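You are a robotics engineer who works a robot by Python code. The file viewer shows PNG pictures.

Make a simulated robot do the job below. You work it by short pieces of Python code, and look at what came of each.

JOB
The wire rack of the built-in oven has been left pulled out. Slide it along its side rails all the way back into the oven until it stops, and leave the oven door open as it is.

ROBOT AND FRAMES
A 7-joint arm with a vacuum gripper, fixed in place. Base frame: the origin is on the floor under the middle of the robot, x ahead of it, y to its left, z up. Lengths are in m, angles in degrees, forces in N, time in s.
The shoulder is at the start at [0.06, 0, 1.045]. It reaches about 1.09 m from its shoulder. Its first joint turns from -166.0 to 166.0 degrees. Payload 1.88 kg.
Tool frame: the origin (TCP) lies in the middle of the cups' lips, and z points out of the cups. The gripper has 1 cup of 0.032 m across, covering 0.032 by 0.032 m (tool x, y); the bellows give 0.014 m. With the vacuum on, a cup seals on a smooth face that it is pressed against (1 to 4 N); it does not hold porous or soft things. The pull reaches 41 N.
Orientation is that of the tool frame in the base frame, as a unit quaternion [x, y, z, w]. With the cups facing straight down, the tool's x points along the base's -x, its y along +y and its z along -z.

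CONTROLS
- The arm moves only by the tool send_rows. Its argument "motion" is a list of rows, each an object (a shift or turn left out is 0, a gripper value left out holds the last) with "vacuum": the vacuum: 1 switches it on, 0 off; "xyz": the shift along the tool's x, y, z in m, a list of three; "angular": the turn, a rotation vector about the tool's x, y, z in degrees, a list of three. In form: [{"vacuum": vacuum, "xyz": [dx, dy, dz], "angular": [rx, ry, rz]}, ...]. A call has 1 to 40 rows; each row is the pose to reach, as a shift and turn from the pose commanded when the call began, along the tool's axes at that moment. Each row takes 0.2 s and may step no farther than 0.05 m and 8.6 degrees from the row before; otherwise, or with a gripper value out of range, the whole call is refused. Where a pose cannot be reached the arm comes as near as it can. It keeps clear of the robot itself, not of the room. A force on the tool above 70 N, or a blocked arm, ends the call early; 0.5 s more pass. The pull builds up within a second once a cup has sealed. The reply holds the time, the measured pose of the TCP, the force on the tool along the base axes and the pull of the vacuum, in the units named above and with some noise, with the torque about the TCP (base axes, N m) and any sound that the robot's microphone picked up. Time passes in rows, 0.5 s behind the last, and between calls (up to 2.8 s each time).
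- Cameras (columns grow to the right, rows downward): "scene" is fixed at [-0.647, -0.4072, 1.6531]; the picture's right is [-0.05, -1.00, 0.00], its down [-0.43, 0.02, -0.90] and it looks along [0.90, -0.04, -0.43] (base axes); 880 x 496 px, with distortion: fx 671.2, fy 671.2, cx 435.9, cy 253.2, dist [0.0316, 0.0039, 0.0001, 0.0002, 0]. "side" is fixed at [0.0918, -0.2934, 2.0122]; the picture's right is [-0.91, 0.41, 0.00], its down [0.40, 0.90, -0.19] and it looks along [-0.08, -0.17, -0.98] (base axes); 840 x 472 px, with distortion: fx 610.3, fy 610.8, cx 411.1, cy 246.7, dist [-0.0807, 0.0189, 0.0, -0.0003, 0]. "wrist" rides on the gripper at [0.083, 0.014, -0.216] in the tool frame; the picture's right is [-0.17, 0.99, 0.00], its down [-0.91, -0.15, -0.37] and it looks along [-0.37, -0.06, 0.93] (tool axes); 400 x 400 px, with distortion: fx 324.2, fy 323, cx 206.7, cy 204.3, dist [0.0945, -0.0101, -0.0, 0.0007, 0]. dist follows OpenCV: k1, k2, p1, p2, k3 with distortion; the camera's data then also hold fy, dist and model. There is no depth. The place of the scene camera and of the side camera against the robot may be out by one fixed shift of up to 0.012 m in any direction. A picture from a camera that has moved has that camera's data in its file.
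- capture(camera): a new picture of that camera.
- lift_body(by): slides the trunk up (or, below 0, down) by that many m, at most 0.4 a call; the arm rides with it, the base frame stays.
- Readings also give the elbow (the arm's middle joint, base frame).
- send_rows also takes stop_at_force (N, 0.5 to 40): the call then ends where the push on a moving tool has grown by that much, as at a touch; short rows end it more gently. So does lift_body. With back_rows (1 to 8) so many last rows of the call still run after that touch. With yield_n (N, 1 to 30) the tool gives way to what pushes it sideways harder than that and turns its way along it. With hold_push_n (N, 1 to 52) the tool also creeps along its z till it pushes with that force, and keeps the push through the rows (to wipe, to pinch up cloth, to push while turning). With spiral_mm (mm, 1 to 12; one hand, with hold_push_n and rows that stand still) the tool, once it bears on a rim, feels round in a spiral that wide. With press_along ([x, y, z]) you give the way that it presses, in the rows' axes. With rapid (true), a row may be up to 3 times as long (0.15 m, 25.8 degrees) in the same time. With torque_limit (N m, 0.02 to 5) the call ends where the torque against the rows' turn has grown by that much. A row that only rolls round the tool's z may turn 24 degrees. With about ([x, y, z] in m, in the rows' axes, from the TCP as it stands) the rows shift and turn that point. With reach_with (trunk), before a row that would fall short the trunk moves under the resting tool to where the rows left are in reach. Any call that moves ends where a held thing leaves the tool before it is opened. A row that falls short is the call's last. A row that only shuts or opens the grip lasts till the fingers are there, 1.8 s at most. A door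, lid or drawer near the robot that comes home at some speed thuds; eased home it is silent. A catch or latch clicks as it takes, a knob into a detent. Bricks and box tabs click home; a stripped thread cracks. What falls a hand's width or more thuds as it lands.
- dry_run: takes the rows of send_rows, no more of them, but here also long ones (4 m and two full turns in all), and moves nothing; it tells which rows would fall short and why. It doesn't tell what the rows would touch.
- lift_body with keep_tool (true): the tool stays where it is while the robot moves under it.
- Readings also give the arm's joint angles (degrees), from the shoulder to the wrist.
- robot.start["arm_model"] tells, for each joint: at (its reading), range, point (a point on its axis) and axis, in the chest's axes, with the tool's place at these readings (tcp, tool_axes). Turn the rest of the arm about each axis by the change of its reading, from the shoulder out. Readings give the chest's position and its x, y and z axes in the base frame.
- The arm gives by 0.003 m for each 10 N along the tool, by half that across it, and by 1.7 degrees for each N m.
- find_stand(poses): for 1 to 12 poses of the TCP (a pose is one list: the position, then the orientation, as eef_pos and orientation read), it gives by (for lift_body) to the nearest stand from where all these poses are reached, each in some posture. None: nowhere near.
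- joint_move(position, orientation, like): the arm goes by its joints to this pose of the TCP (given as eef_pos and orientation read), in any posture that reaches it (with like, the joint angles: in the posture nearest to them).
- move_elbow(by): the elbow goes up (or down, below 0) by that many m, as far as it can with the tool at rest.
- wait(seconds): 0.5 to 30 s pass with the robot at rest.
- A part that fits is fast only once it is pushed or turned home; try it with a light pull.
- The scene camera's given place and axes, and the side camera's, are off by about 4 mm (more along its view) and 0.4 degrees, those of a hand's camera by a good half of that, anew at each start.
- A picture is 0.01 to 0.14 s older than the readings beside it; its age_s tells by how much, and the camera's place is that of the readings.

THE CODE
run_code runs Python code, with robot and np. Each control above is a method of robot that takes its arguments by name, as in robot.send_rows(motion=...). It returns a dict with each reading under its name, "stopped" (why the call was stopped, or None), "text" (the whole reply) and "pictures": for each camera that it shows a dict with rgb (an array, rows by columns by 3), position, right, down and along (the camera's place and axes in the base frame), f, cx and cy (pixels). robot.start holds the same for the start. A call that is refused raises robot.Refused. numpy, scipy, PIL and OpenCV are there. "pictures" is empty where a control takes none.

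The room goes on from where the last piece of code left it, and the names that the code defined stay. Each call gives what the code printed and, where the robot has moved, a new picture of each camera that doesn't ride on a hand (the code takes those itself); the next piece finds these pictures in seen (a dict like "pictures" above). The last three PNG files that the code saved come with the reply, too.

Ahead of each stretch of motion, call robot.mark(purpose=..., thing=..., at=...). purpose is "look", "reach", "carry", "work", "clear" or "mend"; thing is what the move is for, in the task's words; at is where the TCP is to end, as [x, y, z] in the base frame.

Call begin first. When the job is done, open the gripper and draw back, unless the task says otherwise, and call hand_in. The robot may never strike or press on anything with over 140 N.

Request:
begin()

```text
The code runs in /workdir/runs/start0.
clock: 0.0
eef_pos: [-0.0565, -0.3872, 1.3167]
orientation: [0.001, 1.0, -0.001, 0.001]
ft_force: [0.4, 0.1, -0.8]
ft_torque: [0.0, 0.01, 0.0]
pull: 0.1
joint angles: [106.8, 8.3, -9.4, 69.0, -58.9, 146.5, -165.7]
elbow: [0.0418, -0.0601, 1.4422]
trunk travel left (down, up): [-0.488, 0.102]
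chest position: [0.0001, -0.0005, 1.0472]
chest axes: [[1.0, -0.0004, 0.0003], [0.0004, 1.0, 0.0001], [-0.0003, -0.0001, 1.0]]
at 0 s; pictures: scene, side
```

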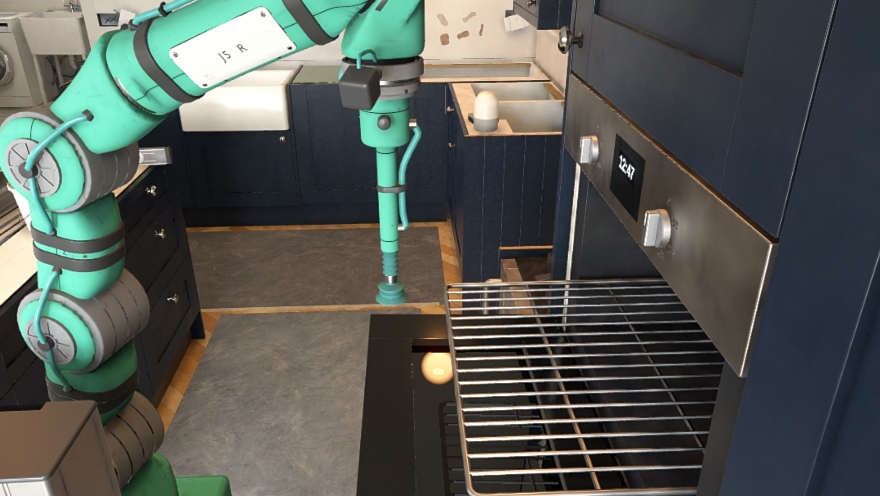

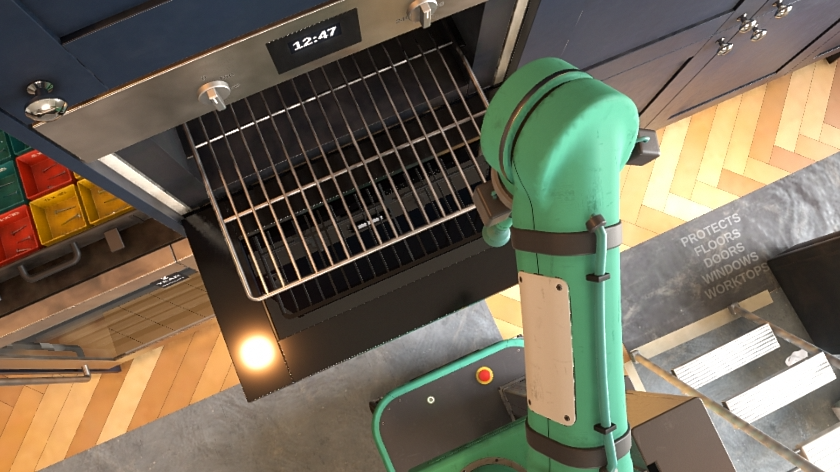

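```python
from PIL import Image
import cv2
print(robot.start.keys())
print(robot.start['arm_model'])
for k,v in robot.start['pictures'].items():
    print(k,{a:b for a,b in v.items() if a!='rgb'})
    Image.fromarray(v['rgb']).resize((v['rgb'].shape[1]*2,v['rgb'].shape[0]*2),Image.LANCZOS).save(k+'0.png')
w=robot.capture(camera='wrist')
print(w['text'])
v=w['pictures']['wrist'];print({a:b for a,b in v.items() if a!='rgb'})
Image.fromarray(v['rgb']).resize((800,800),Image.LANCZOS).save('w0.png')
w0=v
```

```text
dict_keys(['stopped', 'text', 'clock', 'eef_pos', 'orientation', 'ft_force', 'ft_torque', 'pull', 'joint angles', 'elbow', 'trunk travel left (down, up)', 'chest position', 'chest axes', 'pictures', 'arm_model'])
{'at': [106.82, 8.31, -9.43, 69.03, -58.91, 146.52, -165.7], 'range': [[-164.0, 164.0], [-84.0, 118.0], [-26.0, 95.0], [2.0, 147.0], [-164.0, 164.0], [-164.0, 164.0], [-172.0, 172.0]], 'point': [[0.0603, 0.0001, -0.1749], [0.0603, 0.0001, -0.0018], [0.0521, -0.0273, 0.1944], [0.0418, -0.0613, 0.3934], [0.0134, -0.1557, 0.4761], [-0.0564, -0.3863, 0.5739], [-0.0563, -0.3864, 0.5039]], 'axis': [[-0.0003, -0.0001, -1.0], [0.9572, -0.2894, -0.0003], [0.9572, -0.2894, -0.0003], [0.9572, -0.2894, -0.0003], [-0.268, -0.8869, 0.3764], [0.213, -0.8401, -0.4989], [0.0005, -0.0014, -1.0]], 'slides': [False, False, False, False, False, False, False], 'tcp': [-0.0562, -0.3867, 0.2679], 'tool_axes': [[-1.0, 0.0013, -0.0005], [0.0013, 1.0, -0.0014], [0.0005, -0.0014, -1.0]]}
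scene {'position': array([-0.647 , -0.4072,  1.6531]), 'right': array([-0.0491, -0.9988,  0.    ]), 'down': array([-0.4308,  0.0212, -0.9022]), 'along': array([ 0.9011, -0.0443, -0.4313]), 'f': 671.2, 'cx': 435.9, 'cy': 253.2, 'fy': 671.2, 'dist': array([0.0316, 0.0039, 0.0001, 0.0002, 0.    ]), 'model': 'radial', 'age_s': 0.054}
wrist {'position': array([-0.1404, -0.3729,  1.5331]), 'right': array([1.686e-01, 9.857e-01, 2.000e-04]), 'down': array([ 0.9132, -0.1563,  0.3764]), 'along': array([ 0.3711, -0.0634, -0.9265]), 'f': 324.2, 'cx': 206.7, 'cy': 204.3, 'fy': 323.0, 'dist': array([ 0.0945, -0.0101, -0.    ,  0.0007,  0.    ]), 'model': 'radial', 'age_s': 0.033}
side {'position': array([ 0.0918, -0.2934,  2.0122]), 'right': array([-0.9127,  0.4086,  0.    ]), 'down': array([ 0.4012,  0.896 , -0.1902]), 'along': array([-0.0777, -0.1736, -0.9817]), 'f': 610.3, 'cx': 411.1, 'cy': 246.7, 'fy': 610.8, 'dist': array([-0.0807,  0.0189,  0.    , -0.0003,  0.    ]), 'model': 'radial', 'age_s': 0.066}
taken
{'position': array([-0.1404, -0.3729,  1.5331]), 'right': array([1.686e-01, 9.857e-01, 2.000e-04]), 'down': array([ 0.9132, -0.1563,  0.3764]), 'along': array([ 0.3711, -0.0634, -0.9265]), 'f': 324.2, 'cx': 206.7, 'cy': 204.3, 'fy': 323.0, 'dist': array([ 0.0945, -0.0101, -0.    ,  0.0007,  0.    ]), 'model': 'radial', 'age_s': 0.033}
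at 0 s; pictures: wrist0.png, side0.png, w0.png
```

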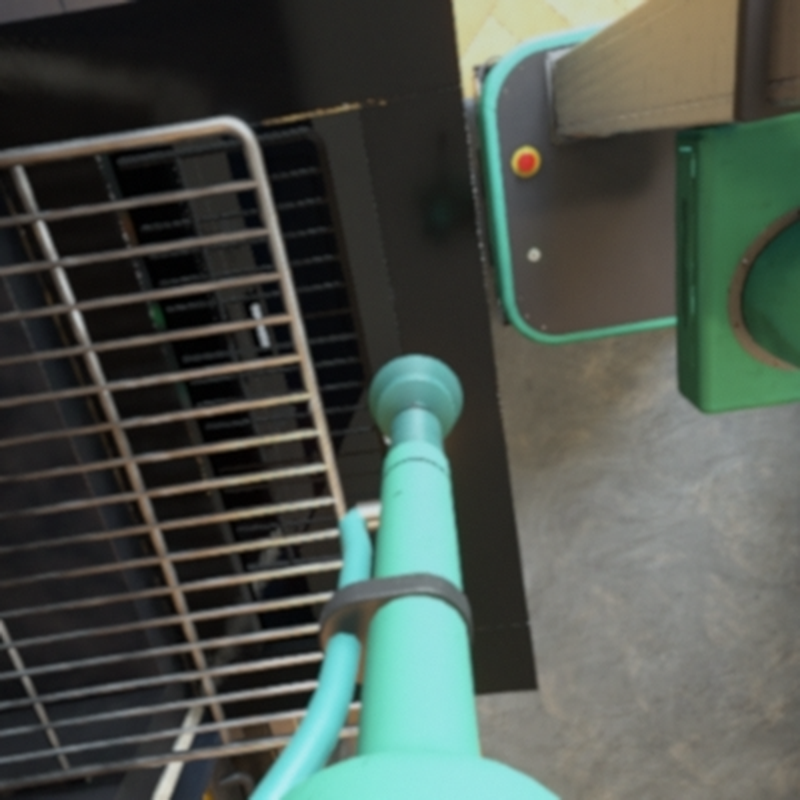

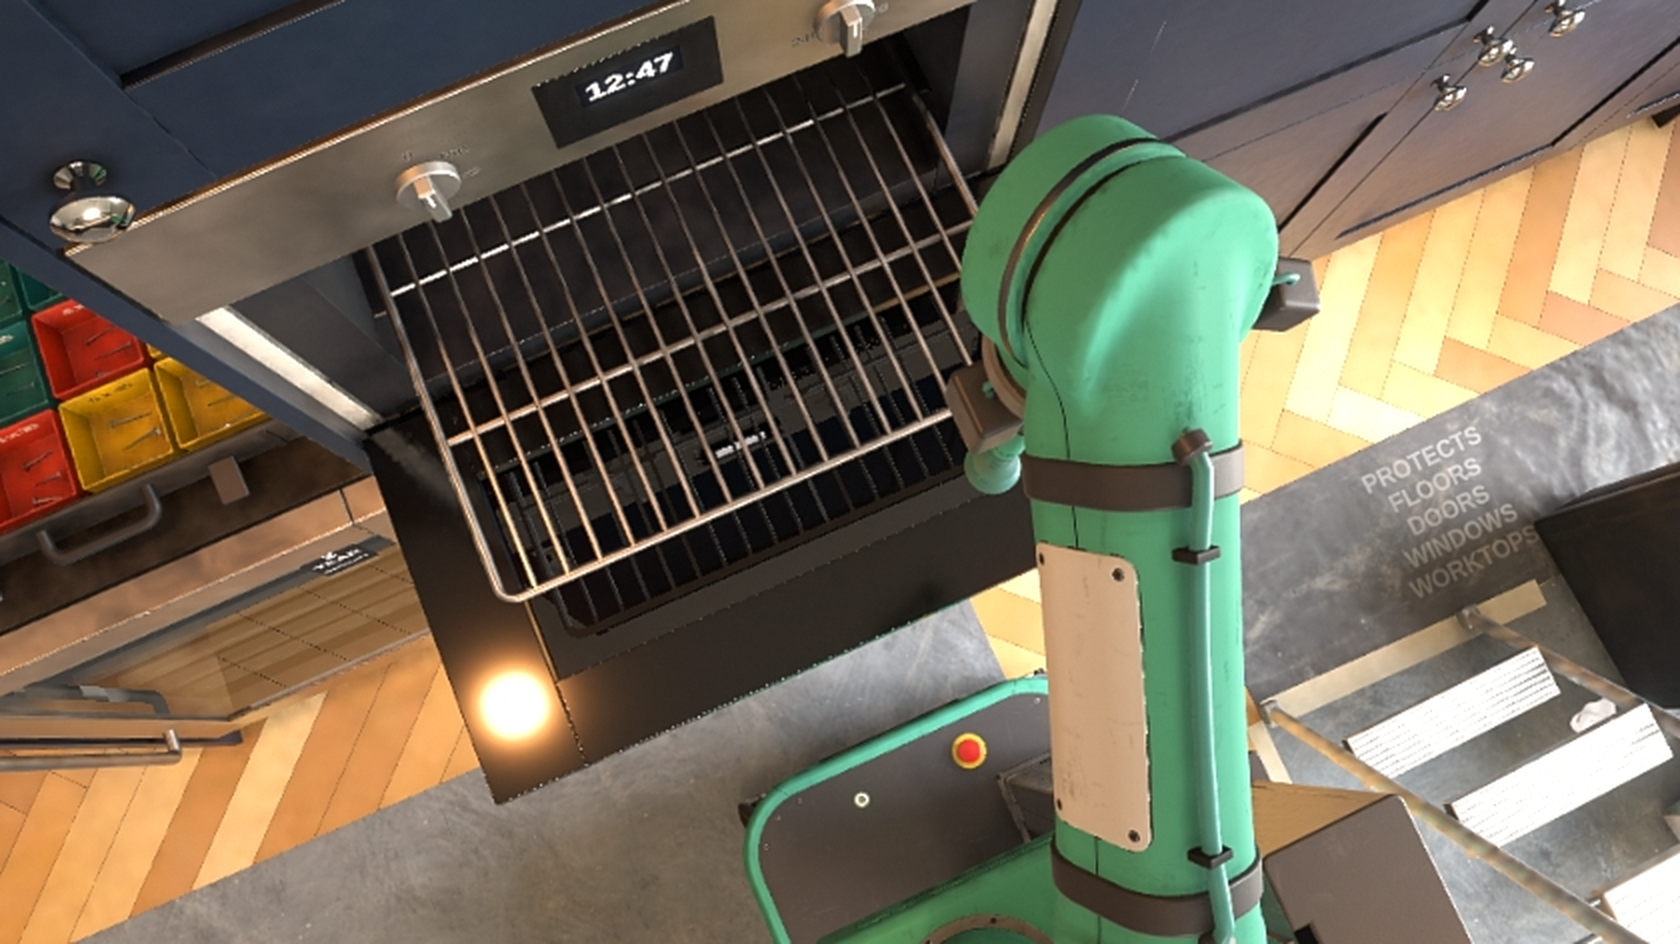

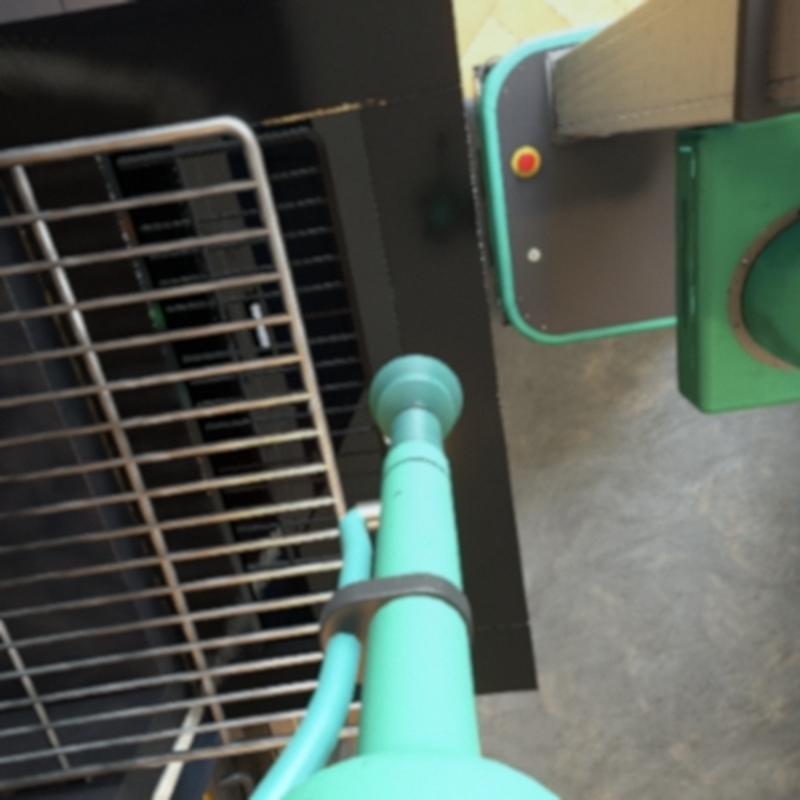

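View /workdir/runs/start0/scene0.png

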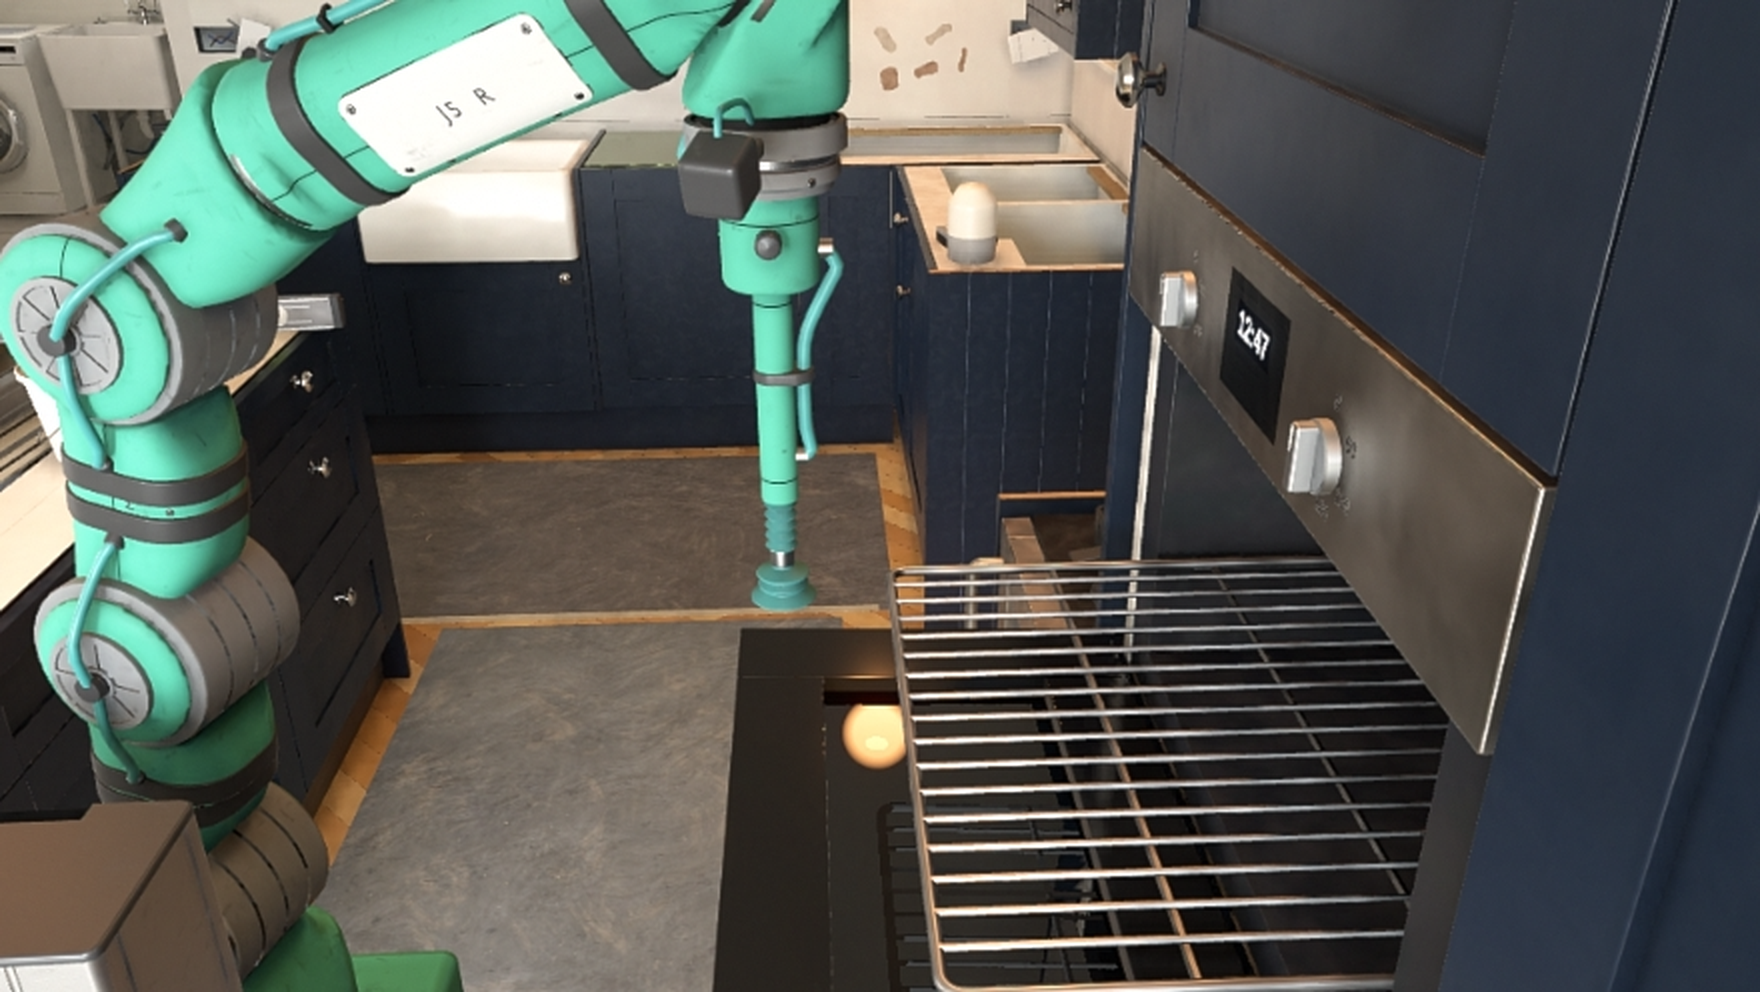

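```python
from scipy.spatial.transform import Rotation as R
np.set_printoptions(precision=4,suppress=True)
P=robot.start['pictures']; sc=P['scene']; sd=P['side']
def ray(c,u,v):
    K=np.array([[c['f'],0,c['cx']],[0,c['fy'],c['cy']],[0,0,1]])
    p=cv2.undistortPoints(np.array([[[u,v]]],float),K,np.array(c['dist']))[0,0]
    d=p[0]*c['right']+p[1]*c['down']+c['along']
    return np.array(c['position']),d/np.linalg.norm(d)
def proj(c,X):
    K=np.array([[c['f'],0,c['cx']],[0,c['fy'],c['cy']],[0,0,1]])
    X=np.atleast_2d(X)-c['position']
    Y=np.stack([X@c['right'],X@c['down'],X@c['along']],1)
    return cv2.projectPoints(Y,np.zeros(3),np.zeros(3),K,np.array(c['dist']))[0][:,0]
def tri(*obs):
    A=np.zeros((3,3));b=np.zeros(3);rs=[]
    for c,u,v in obs:
        o,d=ray(c,u,v);M=np.eye(3)-np.outer(d,d);A+=M;b+=M@o;rs.append((o,M))
    X=np.linalg.solve(A,b)
    return X,[round(float(np.linalg.norm(M@(X-o))),4) for o,M in rs]
def onp(c,u,v,ax,val):
    o,d=ray(c,u,v);return o+d*(val-o[ax])/d[ax]
def crop(c,box,s,name,gam=1):
    a=c['rgb']
    if gam!=1:a=(255*(a/255.)**gam).astype(np.uint8)
    im=Image.fromarray(a).crop(box);im.resize((im.width*s,im.height*s),Image.BICUBIC).save(name)
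print('rack +x corner',tri((sc,447,286),(sd,252.5,298.5)))
print('rack -x corner',tri((sc,471,493),(w0,120,62)))
print('door +x corner',tri((sc,370.5,314.5),(sd,248,401.5),(w0,268.5,344.5)))
print('panel +x top',tri((sc,571,73),(sd,33,125)))
print('panel +x bot',tri((sc,564.5,147),(sd,88,162)))
print('knob +x',tri((sc,583,150),(sd,217,100)))
print('knob -x',tri((sc,647,228),(sd,425,14)))
print('tcp',proj(sc,robot.start['eef_pos']),proj(sd,robot.start['eef_pos']),proj(w0,robot.start['eef_pos']))
crop(sc,(420,230,780,496),4,'a.png',.7);crop(sd,(130,0,550,320),4,'b.png',.7)
```

```text
rack +x corner (array([ 0.2578, -0.4678,  1.1637]), [0.0009, 0.0009])
rack -x corner (array([-0.1626, -0.4621,  1.1633]), [0.0029, 0.0029])
door +x corner (array([ 0.3406, -0.3426,  1.0676]), [0.002, 0.0007, 0.0027])
panel +x top (array([ 0.3368, -0.6517,  1.4674]), [0.0001, 0.0001])
panel +x bot (array([ 0.3391, -0.6523,  1.3563]), [0.0001, 0.0001])
knob +x (array([ 0.169 , -0.634 ,  1.4032]), [0.0001, 0.0001])
knob -x (array([-0.078 , -0.6341,  1.4027]), [0.001, 0.001])
tcp [[387.2857 302.3794]] [[494.2972 237.0378]] [[206.7094 200.6879]]
at 0 s; pictures: a.png, b.png
```

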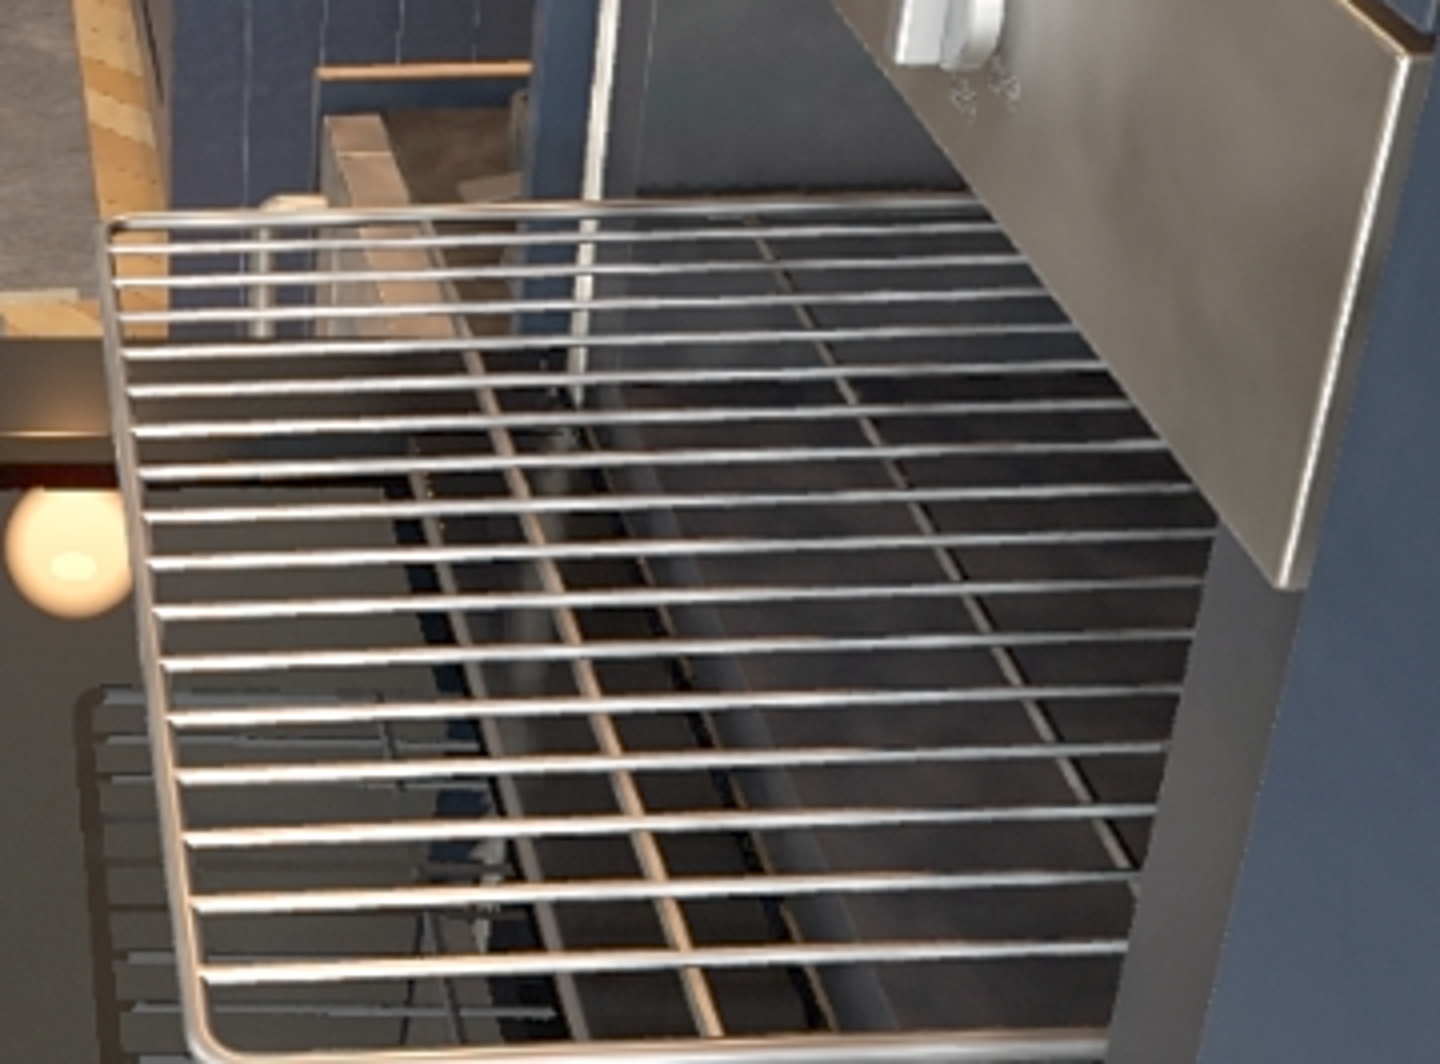

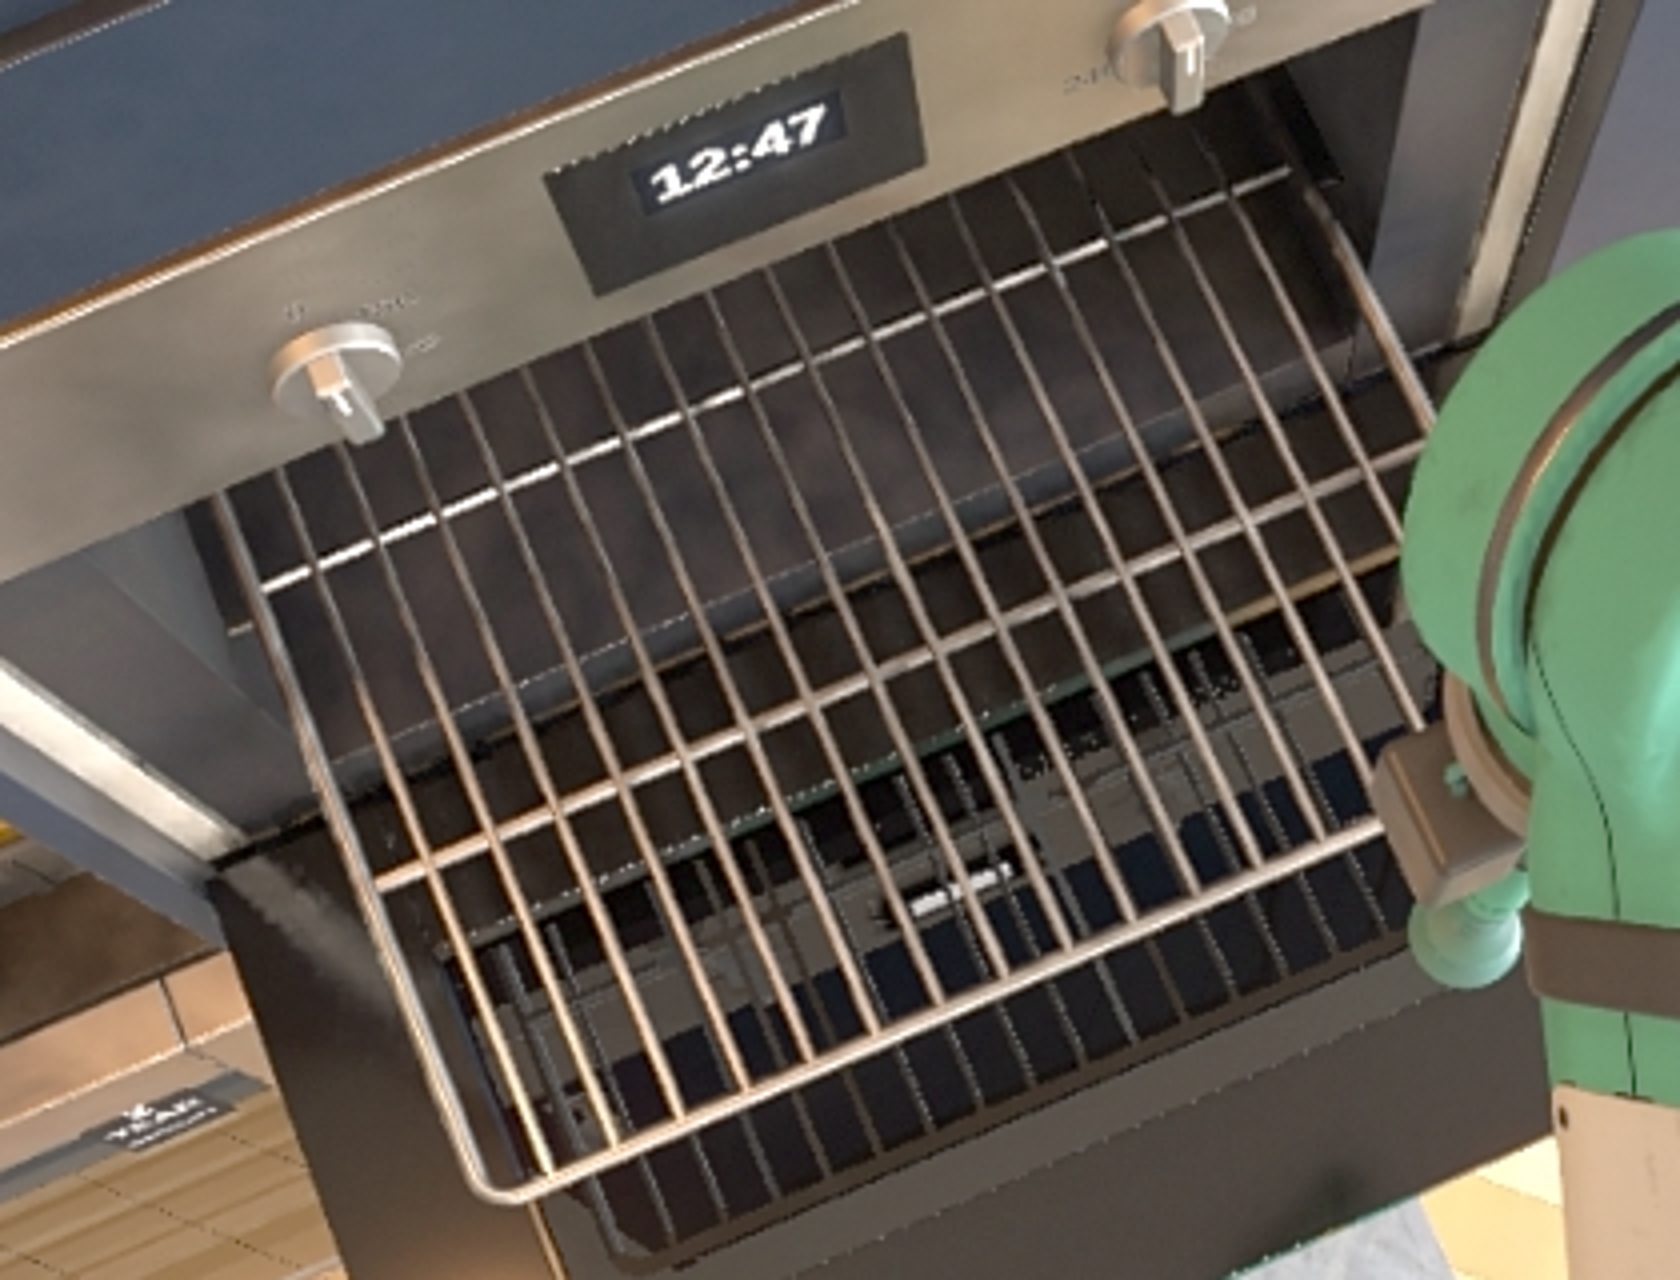

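```python
print('tcp seen',tri((sc,391.2,297),(sd,496,233.3)),robot.start['eef_pos'])
for n,(u,v) in dict(cb1L=(380,885),cb1R=(1420,452),cb2L=(265,588),cb2R=(1288,172),fL=(552,1182),fR=(1322,850),railL=(228,634),railR=(1338,182)).items():
    print(n,onp(sd,130+u/4-.5,v/4-.5,2,1.162))
print('left cab foot',onp(sc,200,338,2,0),'left top',onp(sc,150,168,2,0.9),onp(sc,0,292,2,0.9))
def rows_to(p0,R0,poses):
    return [dict(xyz=[float(a) for a in R0.inv().apply(np.array(p)-p0)],angular=[float(a) for a in np.degrees((R0.inv()*Rr).as_rotvec())]) for p,Rr in poses]
p0=np.array(robot.start['eef_pos']);R0=R.from_quat(robot.start['orientation'])
Rdown=R.from_quat([0,1,0,0])
def Rt(t,yaw=0): return R.from_euler('z',yaw,degrees=True)*R.from_euler('x',-t,degrees=True)*Rdown
for t in (45,55,65,75,85):
    Rr=Rt(t);print(t,Rr.apply([0,0,1]))
    ps=[([0.047,y,1.163],Rr) for y in (-0.435,-0.5,-0.6,-0.73)]
    print(robot.dry_run(motion=rows_to(p0,R0,ps))['text'])
    print(robot.find_stand(poses=[list(p)+list(Rr.as_quat()) for p,Rr in ps])['text'])
crop(sc,(350,230,450,320),8,'a.png')
```

```text
tcp seen (array([-0.0586, -0.3904,  1.3238]), [0.001, 0.001]) [-0.0565, -0.3872, 1.3167]
cb1L [ 0.2545 -0.5884  1.162 ]
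cb1R [-0.1585 -0.5848  1.162 ]
cb2L [ 0.2543 -0.7124  1.162 ]
cb2R [-0.1622 -0.7091  1.162 ]
fL [ 0.2368 -0.4631  1.162 ]
fR [-0.0603 -0.4613  1.162 ]
railL [ 0.273  -0.7013  1.162 ]
railR [-0.1779 -0.6975  1.162 ]
left cab foot [1.975  0.5272 0.    ] left top [1.6689 0.4846 0.9   ] [0.7696 0.5242 0.9   ]
45 [ 0.     -0.7071 -0.7071]
every row is in reach
by: 0.0
55 [ 0.     -0.8192 -0.5736]
every row is in reach
by: 0.0
65 [ 0.     -0.9063 -0.4226]
every row is in reach
by: 0.0
75 [ 0.     -0.9659 -0.2588]
every row is in reach
by: 0.0
85 [ 0.     -0.9962 -0.0872]
would fall short: row 1, 2, 3, 4 (row 1: joint 2, 7 at its end (1 is at the shoulder); short by 0.014 m and 6.0 degrees; another posture of the arm reaches the last pose; with reach_with the robot looks for a place from which the rows are in reach)
by: -0.1
at 0 s; pictures: scene, side, a.png
```

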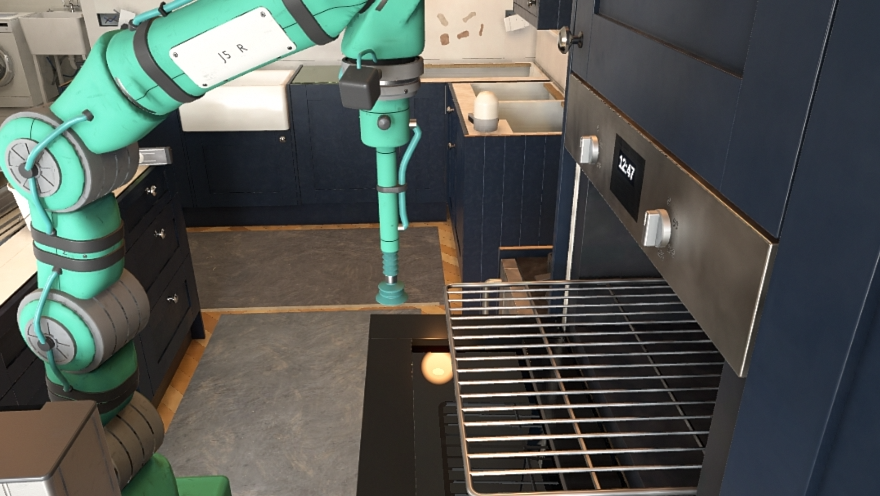

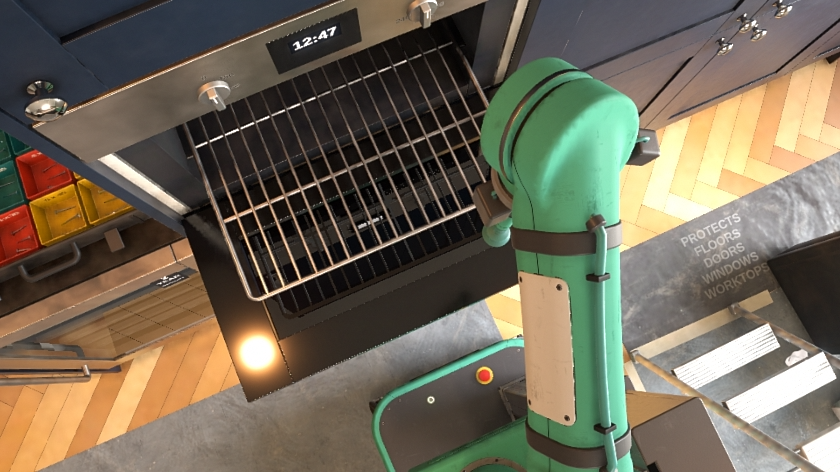

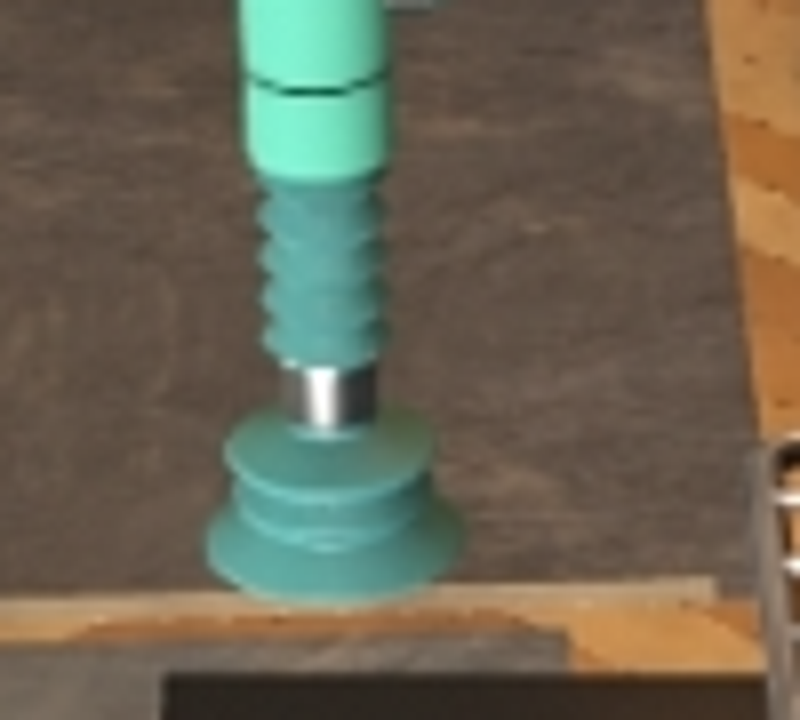

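```python
from scipy.optimize import least_squares
from scipy.spatial.transform import Slerp
M=robot.start['arm_model'];q0=np.array(M['at']);rg=np.array(M['range'])
def fk(q,ch):
    Rm=R.identity();t=np.zeros(3);pts=[]
    for i in range(7):
        p=np.array(M['point'][i]);a=np.array(M['axis'][i]);a=a/np.linalg.norm(a)
        pts.append(Rm.apply(p)+t+ch)
        r=R.from_rotvec(a*np.radians(q[i]-q0[i]))
        t=t+Rm.apply(p-r.apply(p));Rm=Rm*r
    return Rm.apply(M['tcp'])+t+ch,Rm*R.from_matrix(np.array(M['tool_axes']).T),pts
def ik(p,Rr,qs,ch):
    def f(q):
        a,b,_=fk(q,ch);return np.r_[(a-p)*1000,np.degrees((b*Rr.inv()).as_rotvec())*5,(q-qs)*0.02]
    s=least_squares(f,np.clip(qs,rg[:,0]+.01,rg[:,1]-.01),bounds=(rg[:,0],rg[:,1]));return s.x,np.abs(s.fun[:6]).max()
for dz in (0,-0.1,-0.15):
  for t in (60,70,75):
    ch=np.array([0,0,1.0472+dz]);q=q0.copy();ps=p0+[0,0,dz];pe=np.array([0.049,-0.435,1.163]);sl=Slerp([0,1],R.concatenate([R0,Rt(t)]))
    for s in np.linspace(0,1,11)[1:]: q,e=ik(ps+(pe-ps)*s,sl(s),q,ch)
    print(dz,t,q.round(0),round(e,2),'elbow',fk(q,ch)[2][3])
    for y in np.linspace(-0.435,-0.73,7): q,e=ik(np.array([0.049,y,1.157]),Rt(t),q,ch)
    print('    end',q.round(0),round(e,2),'elbow',fk(q,ch)[2][3],'wrist',fk(q,ch)[2][5])
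```

```text
0 60 [  94.  -44.   13.  137.    8.   18. -109.] 0.0 elbow [0.0745 0.2088 1.3766]
    end [  91.    1.   15.   97.    8.    8. -103.] 0.01 elbow [ 0.058  -0.0975  1.4228] wrist [ 0.049  -0.465   1.3101]
0 70 [  94.  -64.   38.  131.   36.    8. -131.] 0.03 elbow [0.0784 0.2313 1.3268]
    end [  91.  -27.   68.   68.   45.    2. -137.] 0.0 elbow [ 0.0586 -0.0675  1.3464] wrist [ 0.049  -0.4425  1.2617]
0 75 [ 95. -49.  16. 147. -23. -12. -63.] 0.16 elbow [0.0782 0.2247 1.3622]
    end [ 92.  -5.  27. 101.   1. -21. -81.] 0.0 elbow [ 0.0579 -0.0925  1.4119] wrist [ 0.049  -0.4344  1.2363]
-0.1 60 [  94.  -40.    4.  127.   -2.   34. -107.] 0.0 elbow [0.0747 0.212  1.2806]
    end [  91.    3.    7.   90.   -3.   24. -100.] 0.0 elbow [ 0.0584 -0.0813  1.3325] wrist [ 0.049  -0.465   1.3101]
-0.1 70 [  94.  -46.    7.  134.   11.   18. -111.] 0.0 elbow [0.0788 0.2358 1.2622]
    end [  91.   -3.   13.   96.   20.    5. -113.] 0.01 elbow [ 0.0587 -0.0645  1.3313] wrist [ 0.049  -0.4425  1.2617]
-0.1 75 [  95.  -51.   14.  135.   27.   11. -124.] 0.02 elbow [0.0805 0.2437 1.2507]
    end [  92.  -22.   49.   76.   44.    2. -136.] 0.0 elbow [ 0.0589 -0.0535  1.2873] wrist [ 0.049  -0.4344  1.2363]
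-0.15 60 [  94.  -37.    1.  120.   -5.   42. -107.] 0.0 elbow [0.0743 0.2053 1.2365]
    end [  91.    5.    2.   85.   -6.   32. -101.] 0.0 elbow [ 0.0584 -0.0815  1.2845] wrist [ 0.049  -0.465   1.3101]
-0.15 70 [  94.  -43.    3.  128.    5.   26. -108.] 0.0 elbow [0.0785 0.2325 1.2171]
    end [  91.   -0.    6.   94.    5.   12. -101.] 0.0 elbow [ 0.0588 -0.0589  1.2866] wrist [ 0.049  -0.4425  1.2617]
-0.15 75 [  95.  -46.    5.  132.   14.   17. -113.] 0.0 elbow [0.0804 0.2423 1.2088]
    end [  92.   -6.   17.   92.   29.    3. -121.] 0.01 elbow [ 0.059  -0.0526  1.2802] wrist [ 0.049  -0.4344  1.2363]
at 0 s; pictures: none, as the robot has not moved
```

```python
pre=np.array([0.049,-0.435,1.160]);Rp=Rt(70)
robot.mark(purpose='reach',thing='wire rack',at=[float(a) for a in pre])
r=robot.lift_body(by=-0.15);print(r['text'])
p1=np.array(r['eef_pos']);R1=R.from_quat(r['orientation'])
sl=Slerp([0,1],R.concatenate([R1,Rp]));n=14
ss=[(lambda u:u*u*(3-2*u))((i+1)/n) for i in range(n)]
rows=rows_to(p1,R1,[(p1+(pre-p1)*s,sl(min(s,1))) for s in ss])
d=robot.dry_run(motion=rows);print(d['text'])
if 'every row' in d['text'] and not r['stopped']:
    r=robot.send_rows(motion=rows);print(r['text'])
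    w1=robot.capture(camera='wrist')['pictures']['wrist'];crop(w1,(0,0,400,400),2,'w1.png')
```

```text
clock: 2.4
eef_pos: [-0.0574, -0.3868, 1.1663]
orientation: [0.001, 1.0, -0.001, 0.001]
ft_force: [0.2, 0.9, 0.2]
ft_torque: [-0.01, 0.02, -0.02]
pull: 0.0
joint angles: [106.9, 8.4, -9.4, 68.8, -59.0, 146.7, -165.8]
elbow: [0.0431, -0.0602, 1.2895]
trunk travel left (down, up): [-0.338, 0.252]
chest position: [-0.0004, -0.0011, 0.8972]
chest axes: [[1.0, 0.0, 0.0003], [0.0, 1.0, 0.0001], [-0.0003, -0.0001, 1.0]]
every row is in reach
clock: 6.1
eef_pos: [0.05, -0.436, 1.1595]
orientation: [0.001, 0.82, -0.573, -0.001]
ft_force: [0.3, 1.0, 0.2]
ft_torque: [-0.02, 0.01, -0.02]
pull: 0.0
joint angles: [93.6, -43.9, 4.3, 128.7, 2.6, 24.7, -105.8]
elbow: [0.0772, 0.2332, 1.2168]
joints allow a turn about the tool's z of: [280.0, -70.0]
trunk travel left (down, up): [-0.338, 0.252]
chest position: [-0.0003, -0.0008, 0.8972]
chest axes: [[1.0, 0.0, 0.0002], [0.0, 1.0, -0.0002], [-0.0002, 0.0002, 1.0]]
at 6 s; pictures: scene, side, w1.png
```

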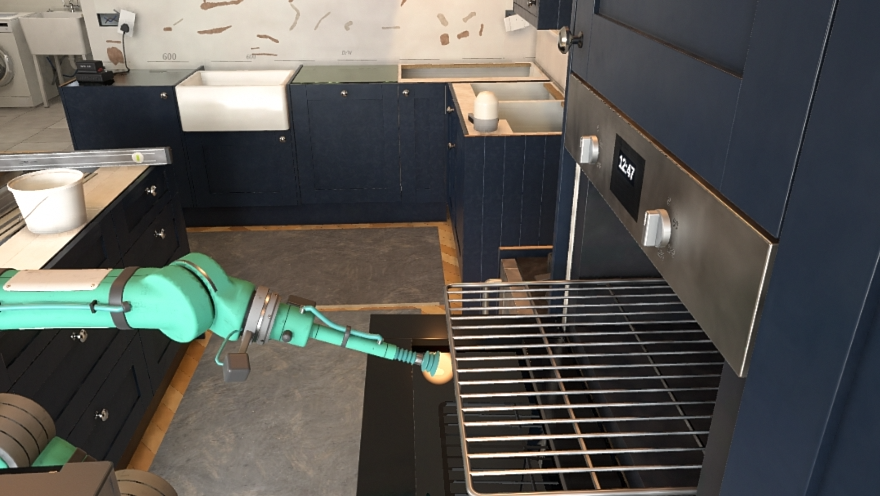

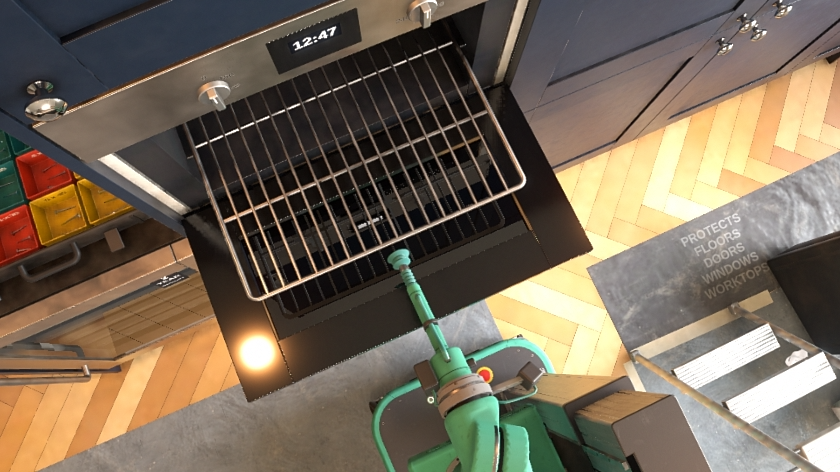

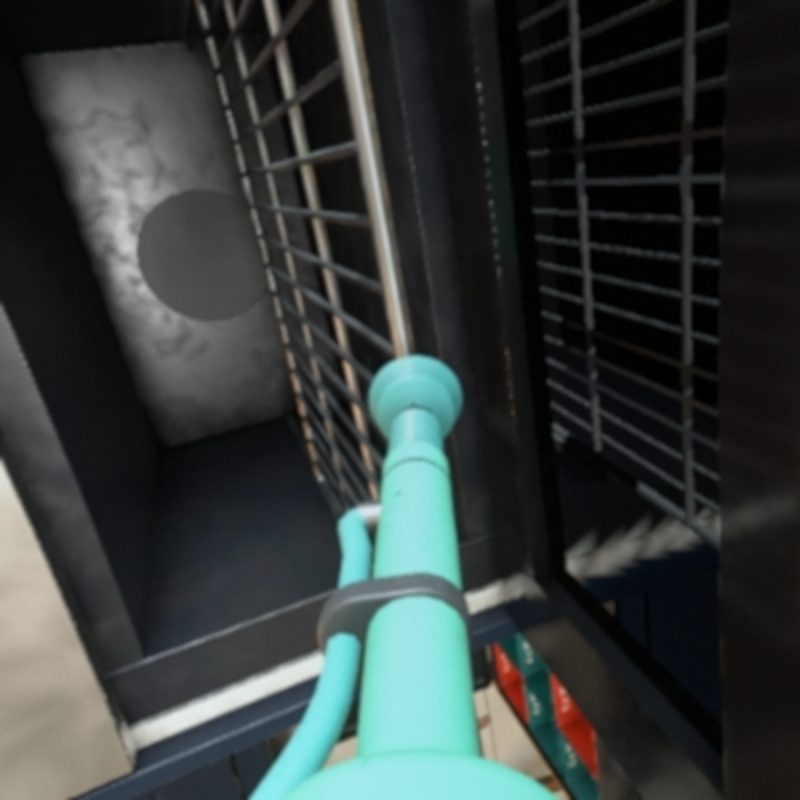

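```python
sc1=seen['scene'];sd1=seen['side']
def line_yz(c,uv):
    o,d=ray(c,*uv);return o[1:],d[1:]
def inter(a,b):
    t=np.linalg.solve(np.c_[a[1],-b[1]],b[0]-a[0]);return a[0]+t[0]*a[1]
h=lambda u,v:(u/2-.5,v/2-.5)
for a in ((346,10),(374,190),(400,345)):
    print('bar',inter(line_yz(w1,h(*a)),line_yz(w0,h(300,345))),inter(line_yz(w1,h(*a)),line_yz(w0,h(265,190))))
for n,a in dict(cb1=(299,150),cb2=(264,155),rear=(243,160),rear2=(290,355)).items(): print(n,onp(w1,*h(*a),2,1.157))
print('back wall top corners',[ray(w1,*h(*a)) for a in ((22,55),(168,447))])
# symmetric about x=0.049
(o,d1),(o,d2)=[ray(w1,*h(*a)) for a in ((22,55),(168,447))]
s=(0.049-o[0])*2/(d1[0]/d1[1]+d2[0]/d2[1]);print(o+d1/d1[1]*s,o+d2/d2[1]*s)
print('front L/R',onp(sd1,267.5,295,2,1.164),onp(sd1,507,192,2,1.164))
print('side edges',onp(sd1,246,290,2,1.164),onp(sd1,186,128,2,1.164),onp(sd1,522,176,2,1.164),onp(sd1,460,54,2,1.164))
crop(w1,(0,0,400,400),3,'w1.png',.55);crop(sd1,(130,0,610,320),3,'b.png',.7)
```

```text
bar [-0.4605  1.1512] [-0.458  1.152]
bar [-0.4602  1.1527] [-0.4576  1.1535]
bar [-0.46    1.1535] [-0.4575  1.1542]
cb1 [-0.0393 -0.5564  1.157 ]
cb2 [-0.0422 -0.6707  1.157 ]
rear [-0.0437 -0.7871  1.157 ]
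rear2 [ 0.1201 -0.8071  1.157 ]
back wall top corners [(array([-0.032 , -0.2284,  1.2203]), array([-0.162 , -0.9814,  0.1029])), (array([-0.032 , -0.2284,  1.2203]), array([ 0.3344, -0.9377,  0.0947]))]
[-0.1715 -1.074   1.309 ] [ 0.2695 -1.074   1.3057]
front L/R [ 0.2364 -0.4627  1.164 ] [-0.1347 -0.4602  1.164 ]
side edges [ 0.2617 -0.4817  1.164 ] [ 0.2575 -0.7451  1.164 ] [-0.1653 -0.473   1.164 ] [-0.1652 -0.6854  1.164 ]
at 6 s; pictures: w1.png, b.png
```

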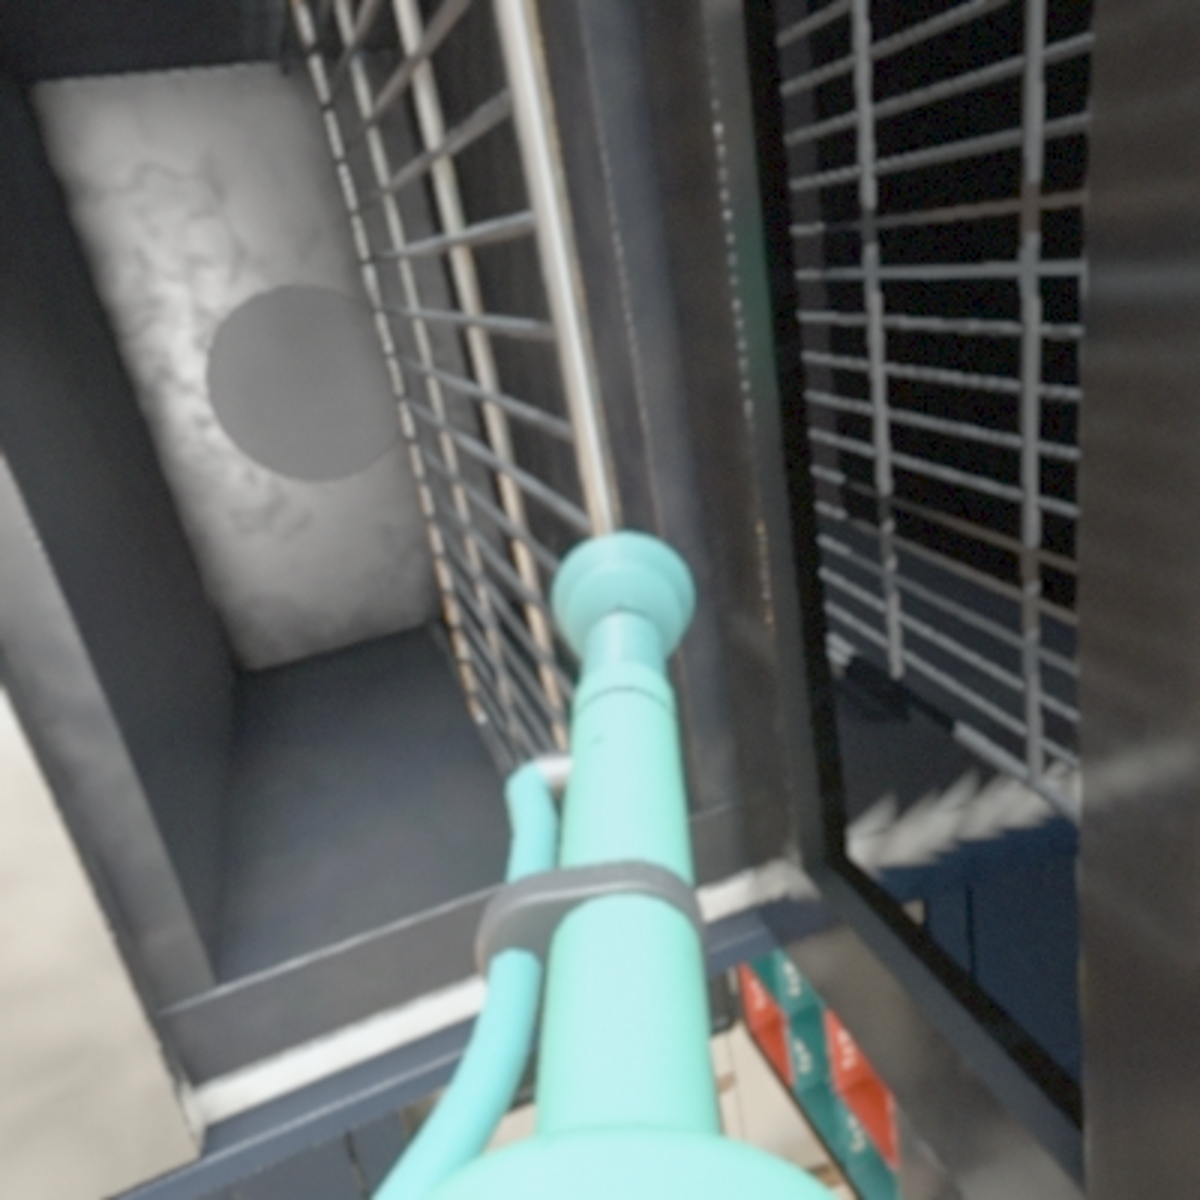

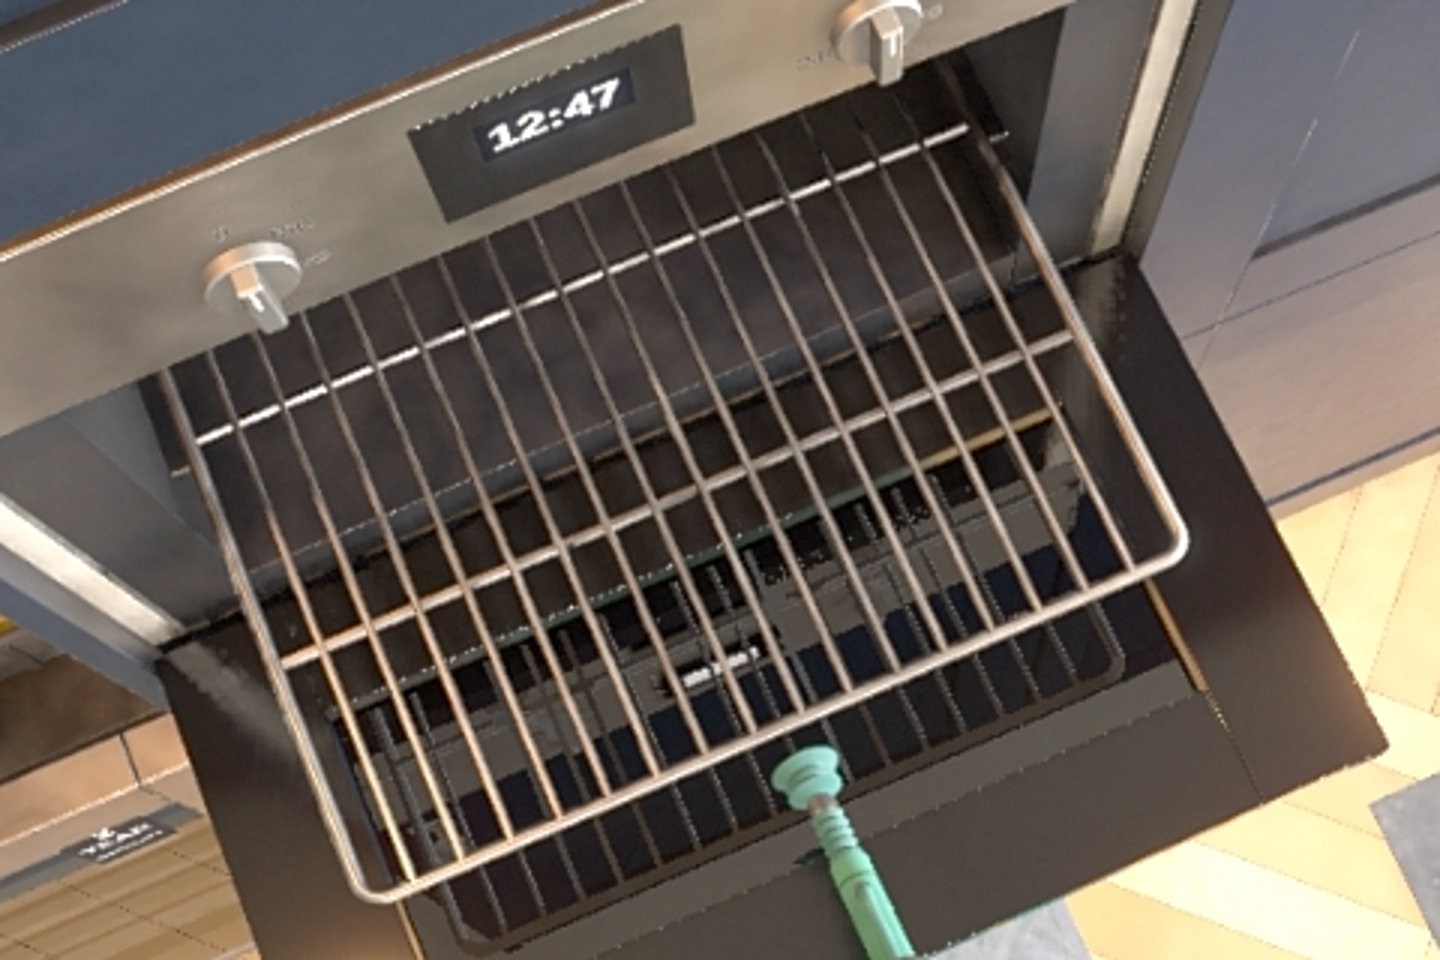

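```python
robot.mark(purpose='work',thing='wire rack',at=[0.049,-0.70,1.152])
ps=[([0.049,-0.445,1.153],Rp)]+[([0.049,y,1.152],Rp) for y in np.linspace(-0.455,-0.52,6)]
r=robot.send_rows(motion=rows_to(pre,Rp,ps),stop_at_force=20);print(r['text'])
w2=robot.capture(camera='wrist')['pictures']['wrist'];crop(w2,(0,0,400,400),2,'w1.png',.7)
```

```text
clock: 10.0
eef_pos: [0.0507, -0.5194, 1.151]
orientation: [0.0, 0.82, -0.573, -0.001]
ft_force: [-1.1, 1.9, -0.9]
ft_torque: [0.0, 0.01, 0.03]
pull: 0.2
joint angles: [92.2, -32.2, 8.0, 121.0, 4.3, 15.7, -102.8]
elbow: [0.0682, 0.1523, 1.259]
joints allow a turn about the tool's z of: [280.0, -70.0]
trunk travel left (down, up): [-0.338, 0.252]
chest position: [-0.0003, -0.0008, 0.8972]
chest axes: [[1.0, 0.0, 0.0003], [0.0, 1.0, -0.0002], [-0.0003, 0.0002, 1.0]]
at 10 s; pictures: scene, side, w1.png
```

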